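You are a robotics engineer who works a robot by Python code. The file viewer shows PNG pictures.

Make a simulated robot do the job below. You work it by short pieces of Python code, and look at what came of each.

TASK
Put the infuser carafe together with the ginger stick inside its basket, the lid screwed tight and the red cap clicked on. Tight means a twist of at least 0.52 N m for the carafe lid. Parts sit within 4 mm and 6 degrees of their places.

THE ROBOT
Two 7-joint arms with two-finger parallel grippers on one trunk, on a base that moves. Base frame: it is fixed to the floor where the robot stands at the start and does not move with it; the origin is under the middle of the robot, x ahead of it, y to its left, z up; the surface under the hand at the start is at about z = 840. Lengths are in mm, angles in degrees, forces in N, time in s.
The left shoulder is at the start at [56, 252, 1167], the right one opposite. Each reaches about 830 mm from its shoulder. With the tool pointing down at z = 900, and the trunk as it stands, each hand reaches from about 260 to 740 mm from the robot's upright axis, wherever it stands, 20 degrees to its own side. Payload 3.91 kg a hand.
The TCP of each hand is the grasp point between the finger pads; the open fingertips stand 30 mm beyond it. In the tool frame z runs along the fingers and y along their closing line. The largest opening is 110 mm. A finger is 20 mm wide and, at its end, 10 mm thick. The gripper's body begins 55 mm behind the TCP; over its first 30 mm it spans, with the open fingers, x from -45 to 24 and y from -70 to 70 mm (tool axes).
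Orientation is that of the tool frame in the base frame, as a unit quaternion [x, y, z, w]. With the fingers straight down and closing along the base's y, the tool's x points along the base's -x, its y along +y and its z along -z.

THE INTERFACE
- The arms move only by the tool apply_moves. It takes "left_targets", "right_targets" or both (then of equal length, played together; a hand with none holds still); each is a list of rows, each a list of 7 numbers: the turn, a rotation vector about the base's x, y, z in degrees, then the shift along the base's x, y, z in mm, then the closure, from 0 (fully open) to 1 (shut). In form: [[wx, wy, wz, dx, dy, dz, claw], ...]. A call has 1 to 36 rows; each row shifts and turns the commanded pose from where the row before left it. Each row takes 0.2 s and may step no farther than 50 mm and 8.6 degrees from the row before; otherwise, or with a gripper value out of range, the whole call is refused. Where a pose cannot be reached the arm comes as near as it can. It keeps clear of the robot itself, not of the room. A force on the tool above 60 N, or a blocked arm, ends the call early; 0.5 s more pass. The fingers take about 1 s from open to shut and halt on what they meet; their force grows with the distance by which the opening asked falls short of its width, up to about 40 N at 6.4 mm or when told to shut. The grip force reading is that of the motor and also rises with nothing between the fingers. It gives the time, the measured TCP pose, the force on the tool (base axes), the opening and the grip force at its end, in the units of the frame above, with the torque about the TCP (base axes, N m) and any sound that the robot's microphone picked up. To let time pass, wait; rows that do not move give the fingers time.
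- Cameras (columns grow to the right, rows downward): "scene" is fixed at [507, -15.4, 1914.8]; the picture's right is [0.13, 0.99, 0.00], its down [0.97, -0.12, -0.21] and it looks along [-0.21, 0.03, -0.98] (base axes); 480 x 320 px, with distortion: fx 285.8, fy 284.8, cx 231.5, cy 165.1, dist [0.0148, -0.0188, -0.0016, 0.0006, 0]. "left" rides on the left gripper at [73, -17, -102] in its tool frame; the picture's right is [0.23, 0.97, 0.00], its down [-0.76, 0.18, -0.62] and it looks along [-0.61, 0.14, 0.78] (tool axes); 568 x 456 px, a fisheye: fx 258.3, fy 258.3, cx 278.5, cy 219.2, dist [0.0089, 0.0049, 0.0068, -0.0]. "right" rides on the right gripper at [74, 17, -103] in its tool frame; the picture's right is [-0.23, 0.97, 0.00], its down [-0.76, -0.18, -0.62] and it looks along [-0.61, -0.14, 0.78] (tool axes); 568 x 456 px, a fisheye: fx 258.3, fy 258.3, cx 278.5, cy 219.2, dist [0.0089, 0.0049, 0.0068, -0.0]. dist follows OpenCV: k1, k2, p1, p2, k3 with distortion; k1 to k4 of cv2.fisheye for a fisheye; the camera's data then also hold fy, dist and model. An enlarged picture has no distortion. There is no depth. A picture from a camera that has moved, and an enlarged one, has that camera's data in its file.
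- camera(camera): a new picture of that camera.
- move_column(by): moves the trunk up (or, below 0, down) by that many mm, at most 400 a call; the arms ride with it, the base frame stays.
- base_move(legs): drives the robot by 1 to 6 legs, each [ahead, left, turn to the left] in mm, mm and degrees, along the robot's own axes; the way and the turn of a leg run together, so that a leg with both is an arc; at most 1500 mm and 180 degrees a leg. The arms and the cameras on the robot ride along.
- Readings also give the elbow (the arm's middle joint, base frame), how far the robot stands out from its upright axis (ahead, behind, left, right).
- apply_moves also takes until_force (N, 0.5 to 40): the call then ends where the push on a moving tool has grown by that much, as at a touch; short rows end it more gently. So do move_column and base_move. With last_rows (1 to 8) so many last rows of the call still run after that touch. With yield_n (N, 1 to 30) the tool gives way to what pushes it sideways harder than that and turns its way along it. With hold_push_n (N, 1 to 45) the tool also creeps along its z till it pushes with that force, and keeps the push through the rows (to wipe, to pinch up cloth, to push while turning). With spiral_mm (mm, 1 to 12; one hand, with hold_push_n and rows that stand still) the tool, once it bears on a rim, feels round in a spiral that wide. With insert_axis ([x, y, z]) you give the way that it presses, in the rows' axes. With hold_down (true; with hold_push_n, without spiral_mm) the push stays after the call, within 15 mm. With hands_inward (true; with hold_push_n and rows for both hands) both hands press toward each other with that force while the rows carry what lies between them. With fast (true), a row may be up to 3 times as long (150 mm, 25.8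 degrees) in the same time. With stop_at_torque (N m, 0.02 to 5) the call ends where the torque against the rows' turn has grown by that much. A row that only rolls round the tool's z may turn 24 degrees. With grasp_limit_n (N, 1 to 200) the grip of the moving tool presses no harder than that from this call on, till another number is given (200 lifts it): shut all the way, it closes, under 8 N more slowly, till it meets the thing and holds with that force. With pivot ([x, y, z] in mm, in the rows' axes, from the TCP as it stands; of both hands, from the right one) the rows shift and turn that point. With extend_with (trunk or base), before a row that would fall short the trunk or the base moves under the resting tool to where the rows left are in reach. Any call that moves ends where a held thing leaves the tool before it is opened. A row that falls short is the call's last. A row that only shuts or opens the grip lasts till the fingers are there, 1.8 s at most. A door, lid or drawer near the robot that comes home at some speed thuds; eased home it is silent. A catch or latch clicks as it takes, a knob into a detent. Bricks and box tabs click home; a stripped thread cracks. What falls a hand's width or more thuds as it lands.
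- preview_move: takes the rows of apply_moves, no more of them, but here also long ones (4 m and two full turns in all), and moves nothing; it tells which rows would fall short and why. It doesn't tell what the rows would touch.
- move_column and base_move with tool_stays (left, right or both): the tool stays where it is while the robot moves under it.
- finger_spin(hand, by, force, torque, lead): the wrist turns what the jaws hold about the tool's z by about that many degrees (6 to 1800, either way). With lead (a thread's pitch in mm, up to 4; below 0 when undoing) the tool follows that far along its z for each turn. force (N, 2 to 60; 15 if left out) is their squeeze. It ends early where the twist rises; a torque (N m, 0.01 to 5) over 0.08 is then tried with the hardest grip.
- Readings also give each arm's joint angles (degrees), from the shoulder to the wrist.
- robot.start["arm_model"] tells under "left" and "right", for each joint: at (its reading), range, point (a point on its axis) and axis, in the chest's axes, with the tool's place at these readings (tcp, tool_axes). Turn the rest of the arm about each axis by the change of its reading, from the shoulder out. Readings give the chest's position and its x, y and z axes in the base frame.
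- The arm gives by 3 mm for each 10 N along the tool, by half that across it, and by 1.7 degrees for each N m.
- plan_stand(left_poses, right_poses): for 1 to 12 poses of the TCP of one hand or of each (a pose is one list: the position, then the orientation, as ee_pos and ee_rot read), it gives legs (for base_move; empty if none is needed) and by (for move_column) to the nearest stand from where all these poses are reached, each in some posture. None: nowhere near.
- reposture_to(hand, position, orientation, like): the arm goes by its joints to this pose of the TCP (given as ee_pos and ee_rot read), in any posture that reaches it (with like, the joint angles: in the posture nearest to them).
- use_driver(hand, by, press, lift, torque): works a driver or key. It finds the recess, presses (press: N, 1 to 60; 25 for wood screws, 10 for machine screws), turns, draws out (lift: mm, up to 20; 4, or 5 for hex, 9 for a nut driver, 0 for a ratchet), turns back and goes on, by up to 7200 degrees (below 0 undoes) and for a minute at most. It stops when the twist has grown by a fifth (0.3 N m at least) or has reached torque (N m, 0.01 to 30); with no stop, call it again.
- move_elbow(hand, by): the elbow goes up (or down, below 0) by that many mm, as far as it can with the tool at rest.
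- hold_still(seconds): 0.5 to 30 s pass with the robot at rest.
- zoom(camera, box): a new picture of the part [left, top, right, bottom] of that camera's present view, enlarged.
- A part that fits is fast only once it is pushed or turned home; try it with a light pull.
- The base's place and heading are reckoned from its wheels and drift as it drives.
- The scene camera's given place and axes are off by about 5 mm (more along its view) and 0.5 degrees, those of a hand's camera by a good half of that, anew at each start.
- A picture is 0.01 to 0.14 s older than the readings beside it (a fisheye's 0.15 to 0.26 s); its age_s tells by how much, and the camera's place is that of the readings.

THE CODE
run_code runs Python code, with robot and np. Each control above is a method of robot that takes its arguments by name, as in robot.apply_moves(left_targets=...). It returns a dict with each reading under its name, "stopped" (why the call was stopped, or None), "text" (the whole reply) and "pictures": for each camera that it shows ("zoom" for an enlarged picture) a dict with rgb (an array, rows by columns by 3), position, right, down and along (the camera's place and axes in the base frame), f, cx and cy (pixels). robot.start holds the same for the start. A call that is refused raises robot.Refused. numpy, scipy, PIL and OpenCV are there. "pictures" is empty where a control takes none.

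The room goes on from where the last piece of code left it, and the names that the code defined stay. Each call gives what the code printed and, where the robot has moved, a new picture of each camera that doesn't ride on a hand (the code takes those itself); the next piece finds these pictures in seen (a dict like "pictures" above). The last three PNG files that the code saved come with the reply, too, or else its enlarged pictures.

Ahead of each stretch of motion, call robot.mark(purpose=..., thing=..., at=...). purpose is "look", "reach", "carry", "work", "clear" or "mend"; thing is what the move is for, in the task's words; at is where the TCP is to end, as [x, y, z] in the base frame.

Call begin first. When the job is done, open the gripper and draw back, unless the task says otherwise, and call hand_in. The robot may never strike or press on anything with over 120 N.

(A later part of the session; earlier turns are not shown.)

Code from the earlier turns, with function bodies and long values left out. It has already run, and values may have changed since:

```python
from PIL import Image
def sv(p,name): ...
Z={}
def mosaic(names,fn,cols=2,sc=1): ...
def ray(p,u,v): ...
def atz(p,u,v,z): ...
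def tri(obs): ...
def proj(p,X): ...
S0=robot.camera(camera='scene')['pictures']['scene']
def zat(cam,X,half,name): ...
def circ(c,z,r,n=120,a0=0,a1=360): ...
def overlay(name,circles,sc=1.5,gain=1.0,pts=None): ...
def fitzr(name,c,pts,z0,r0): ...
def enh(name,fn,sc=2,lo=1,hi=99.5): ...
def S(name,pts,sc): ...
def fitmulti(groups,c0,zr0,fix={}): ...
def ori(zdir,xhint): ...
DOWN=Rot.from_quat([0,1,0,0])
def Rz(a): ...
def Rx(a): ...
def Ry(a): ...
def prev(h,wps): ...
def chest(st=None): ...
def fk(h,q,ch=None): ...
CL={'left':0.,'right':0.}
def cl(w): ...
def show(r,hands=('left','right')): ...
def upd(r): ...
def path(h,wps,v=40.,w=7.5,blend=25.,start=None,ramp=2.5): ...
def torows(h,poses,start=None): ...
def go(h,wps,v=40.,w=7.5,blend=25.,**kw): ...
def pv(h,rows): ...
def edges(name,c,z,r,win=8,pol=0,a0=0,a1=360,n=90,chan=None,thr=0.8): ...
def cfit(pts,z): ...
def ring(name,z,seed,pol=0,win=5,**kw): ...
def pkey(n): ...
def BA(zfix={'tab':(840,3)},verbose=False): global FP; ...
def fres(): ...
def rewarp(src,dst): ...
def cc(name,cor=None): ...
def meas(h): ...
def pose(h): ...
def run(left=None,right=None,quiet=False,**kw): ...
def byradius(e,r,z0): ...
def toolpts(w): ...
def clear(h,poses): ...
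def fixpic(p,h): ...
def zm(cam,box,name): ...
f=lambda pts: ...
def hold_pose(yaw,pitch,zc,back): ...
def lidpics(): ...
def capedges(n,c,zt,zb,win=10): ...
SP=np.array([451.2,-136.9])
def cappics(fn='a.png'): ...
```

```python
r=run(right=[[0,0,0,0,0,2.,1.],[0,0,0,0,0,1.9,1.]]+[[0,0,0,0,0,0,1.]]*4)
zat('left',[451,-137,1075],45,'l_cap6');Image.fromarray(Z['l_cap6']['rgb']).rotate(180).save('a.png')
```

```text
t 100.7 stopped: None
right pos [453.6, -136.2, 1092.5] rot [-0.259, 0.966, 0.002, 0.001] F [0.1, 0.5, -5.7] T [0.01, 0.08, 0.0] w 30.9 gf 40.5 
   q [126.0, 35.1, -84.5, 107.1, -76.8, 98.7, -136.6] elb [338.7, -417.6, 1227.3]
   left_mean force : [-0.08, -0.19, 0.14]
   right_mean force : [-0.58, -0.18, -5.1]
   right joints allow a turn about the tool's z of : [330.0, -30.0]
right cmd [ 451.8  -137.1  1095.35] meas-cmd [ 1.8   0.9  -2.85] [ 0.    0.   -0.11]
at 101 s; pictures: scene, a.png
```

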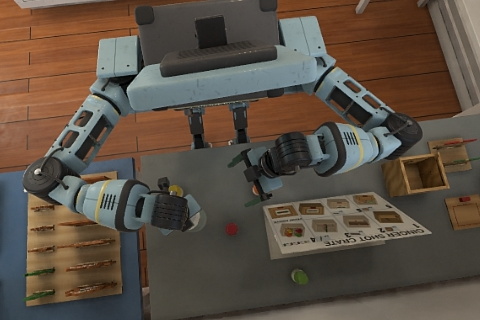

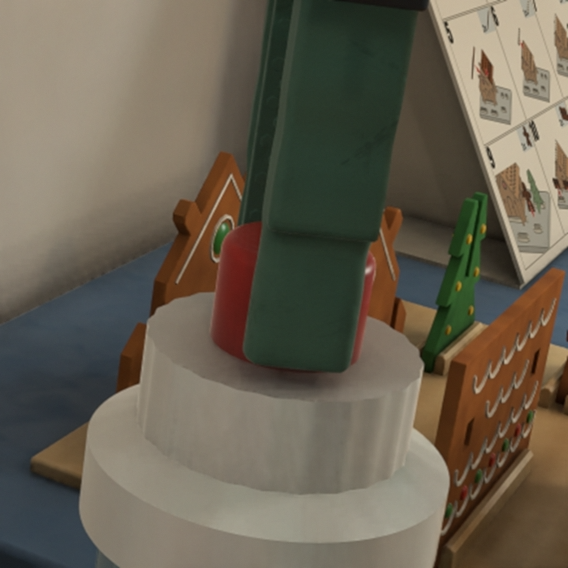

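```python
robot.mark(purpose='clear',thing='red cap',at=[420,-240,1175])
P,R=pose('right');P1=P+[0,0,-2.6];CL['right']=cl(60)
ps=path('right',[(P1+[0,-2,55],None,cl(85)),([420,-240,1175],Rz(15)*DOWN,0.)],v=30,start=(P1,R))
rows=[[0,0,0,0,0,-2.6,1.],[0,0,0,0,0,0,1.],[0,0,0,0,0,0,cl(60)]]+torows('right',ps,start=(P1,R));print(pv('right',rows))
r=run(right=rows)
zat('left',[451,-137,1010],75,'l_end');zat('scene',[451,-137,1060],27,'s_end')
Z['l_endr']={'rgb':Z['l_end']['rgb'][::-1,::-1]};mosaic(['l_endr',overlay('s_end',[(SP,1079,15.8)],1.7,1.2)],'a.png')
S1=robot.camera(camera='scene')['pictures']['scene'];Z['S0']=S0;Z['S1']=S1;mosaic(['S0','S1'],'b.png',1,2.2)
```

```text
every row is in reach
t 103.7 stopped: None
right pos [419.8, -237.8, 1174.6] rot [-0.131, 0.991, -0.001, 0.002] F [-0.2, -0.9, -0.2] T [0.02, -0.02, 0.0] w 108.6 gf 0.1 
   q [140.1, 50.3, -86.8, 110.5, -65.7, 105.5, -131.0] elb [267.4, -489.1, 1271.5]
   right joints allow a turn about the tool's z of : [310.0, -40.0]
right cmd [ 420. -240. 1175.] meas-cmd [-0.2  2.2 -0.4] [-0.08 -0.24  0.06]
at 104 s; pictures: scene, a.png, b.png
```

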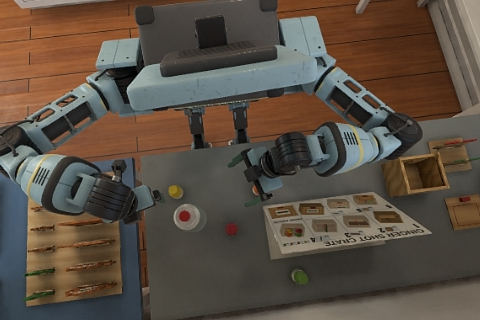

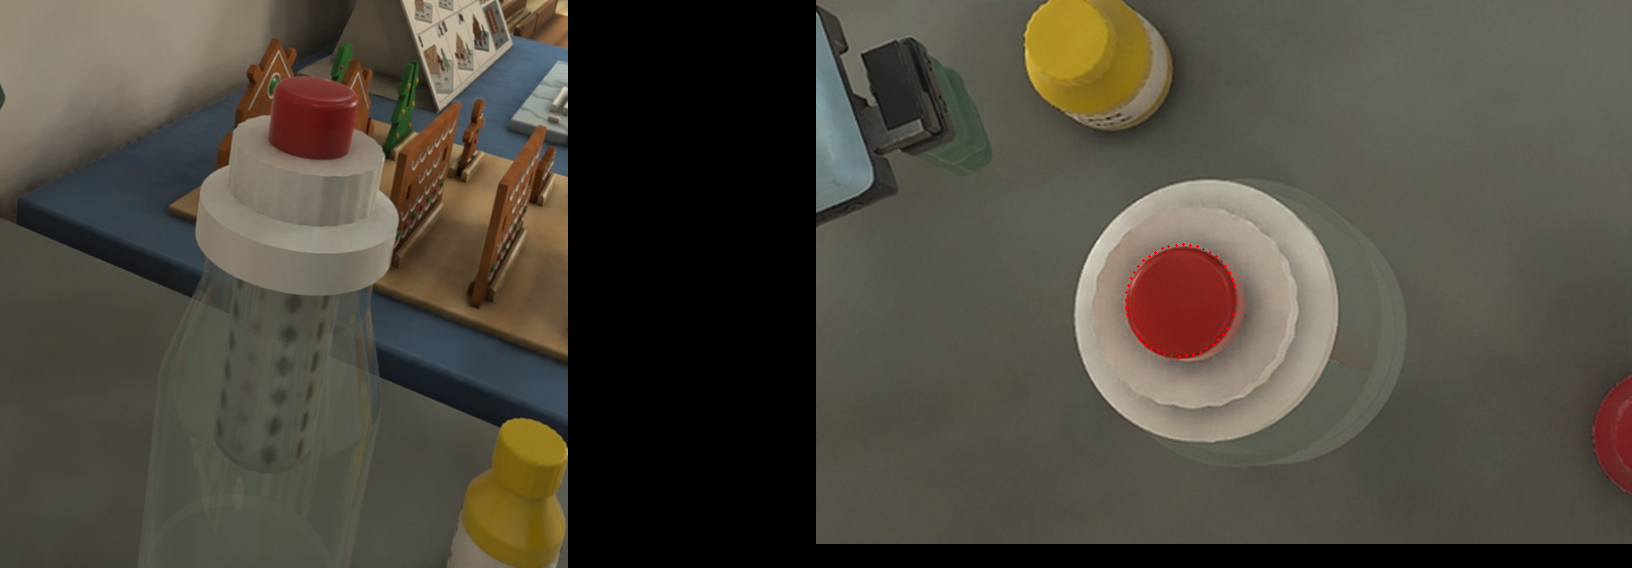

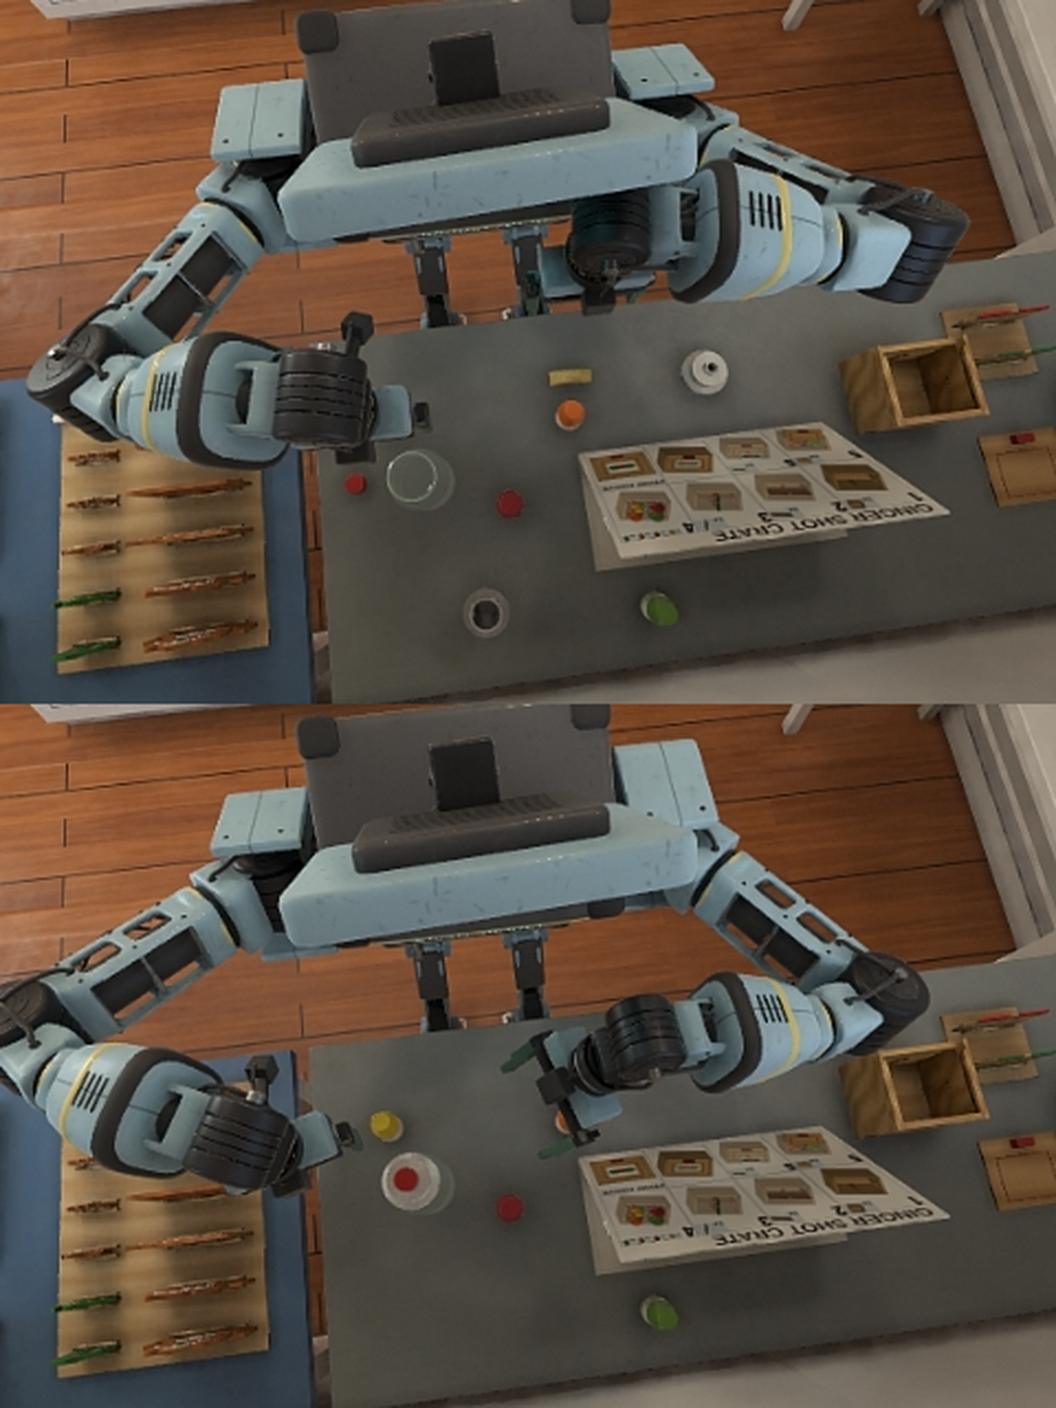

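Request:
hand_in()

```text
Handed in.
```

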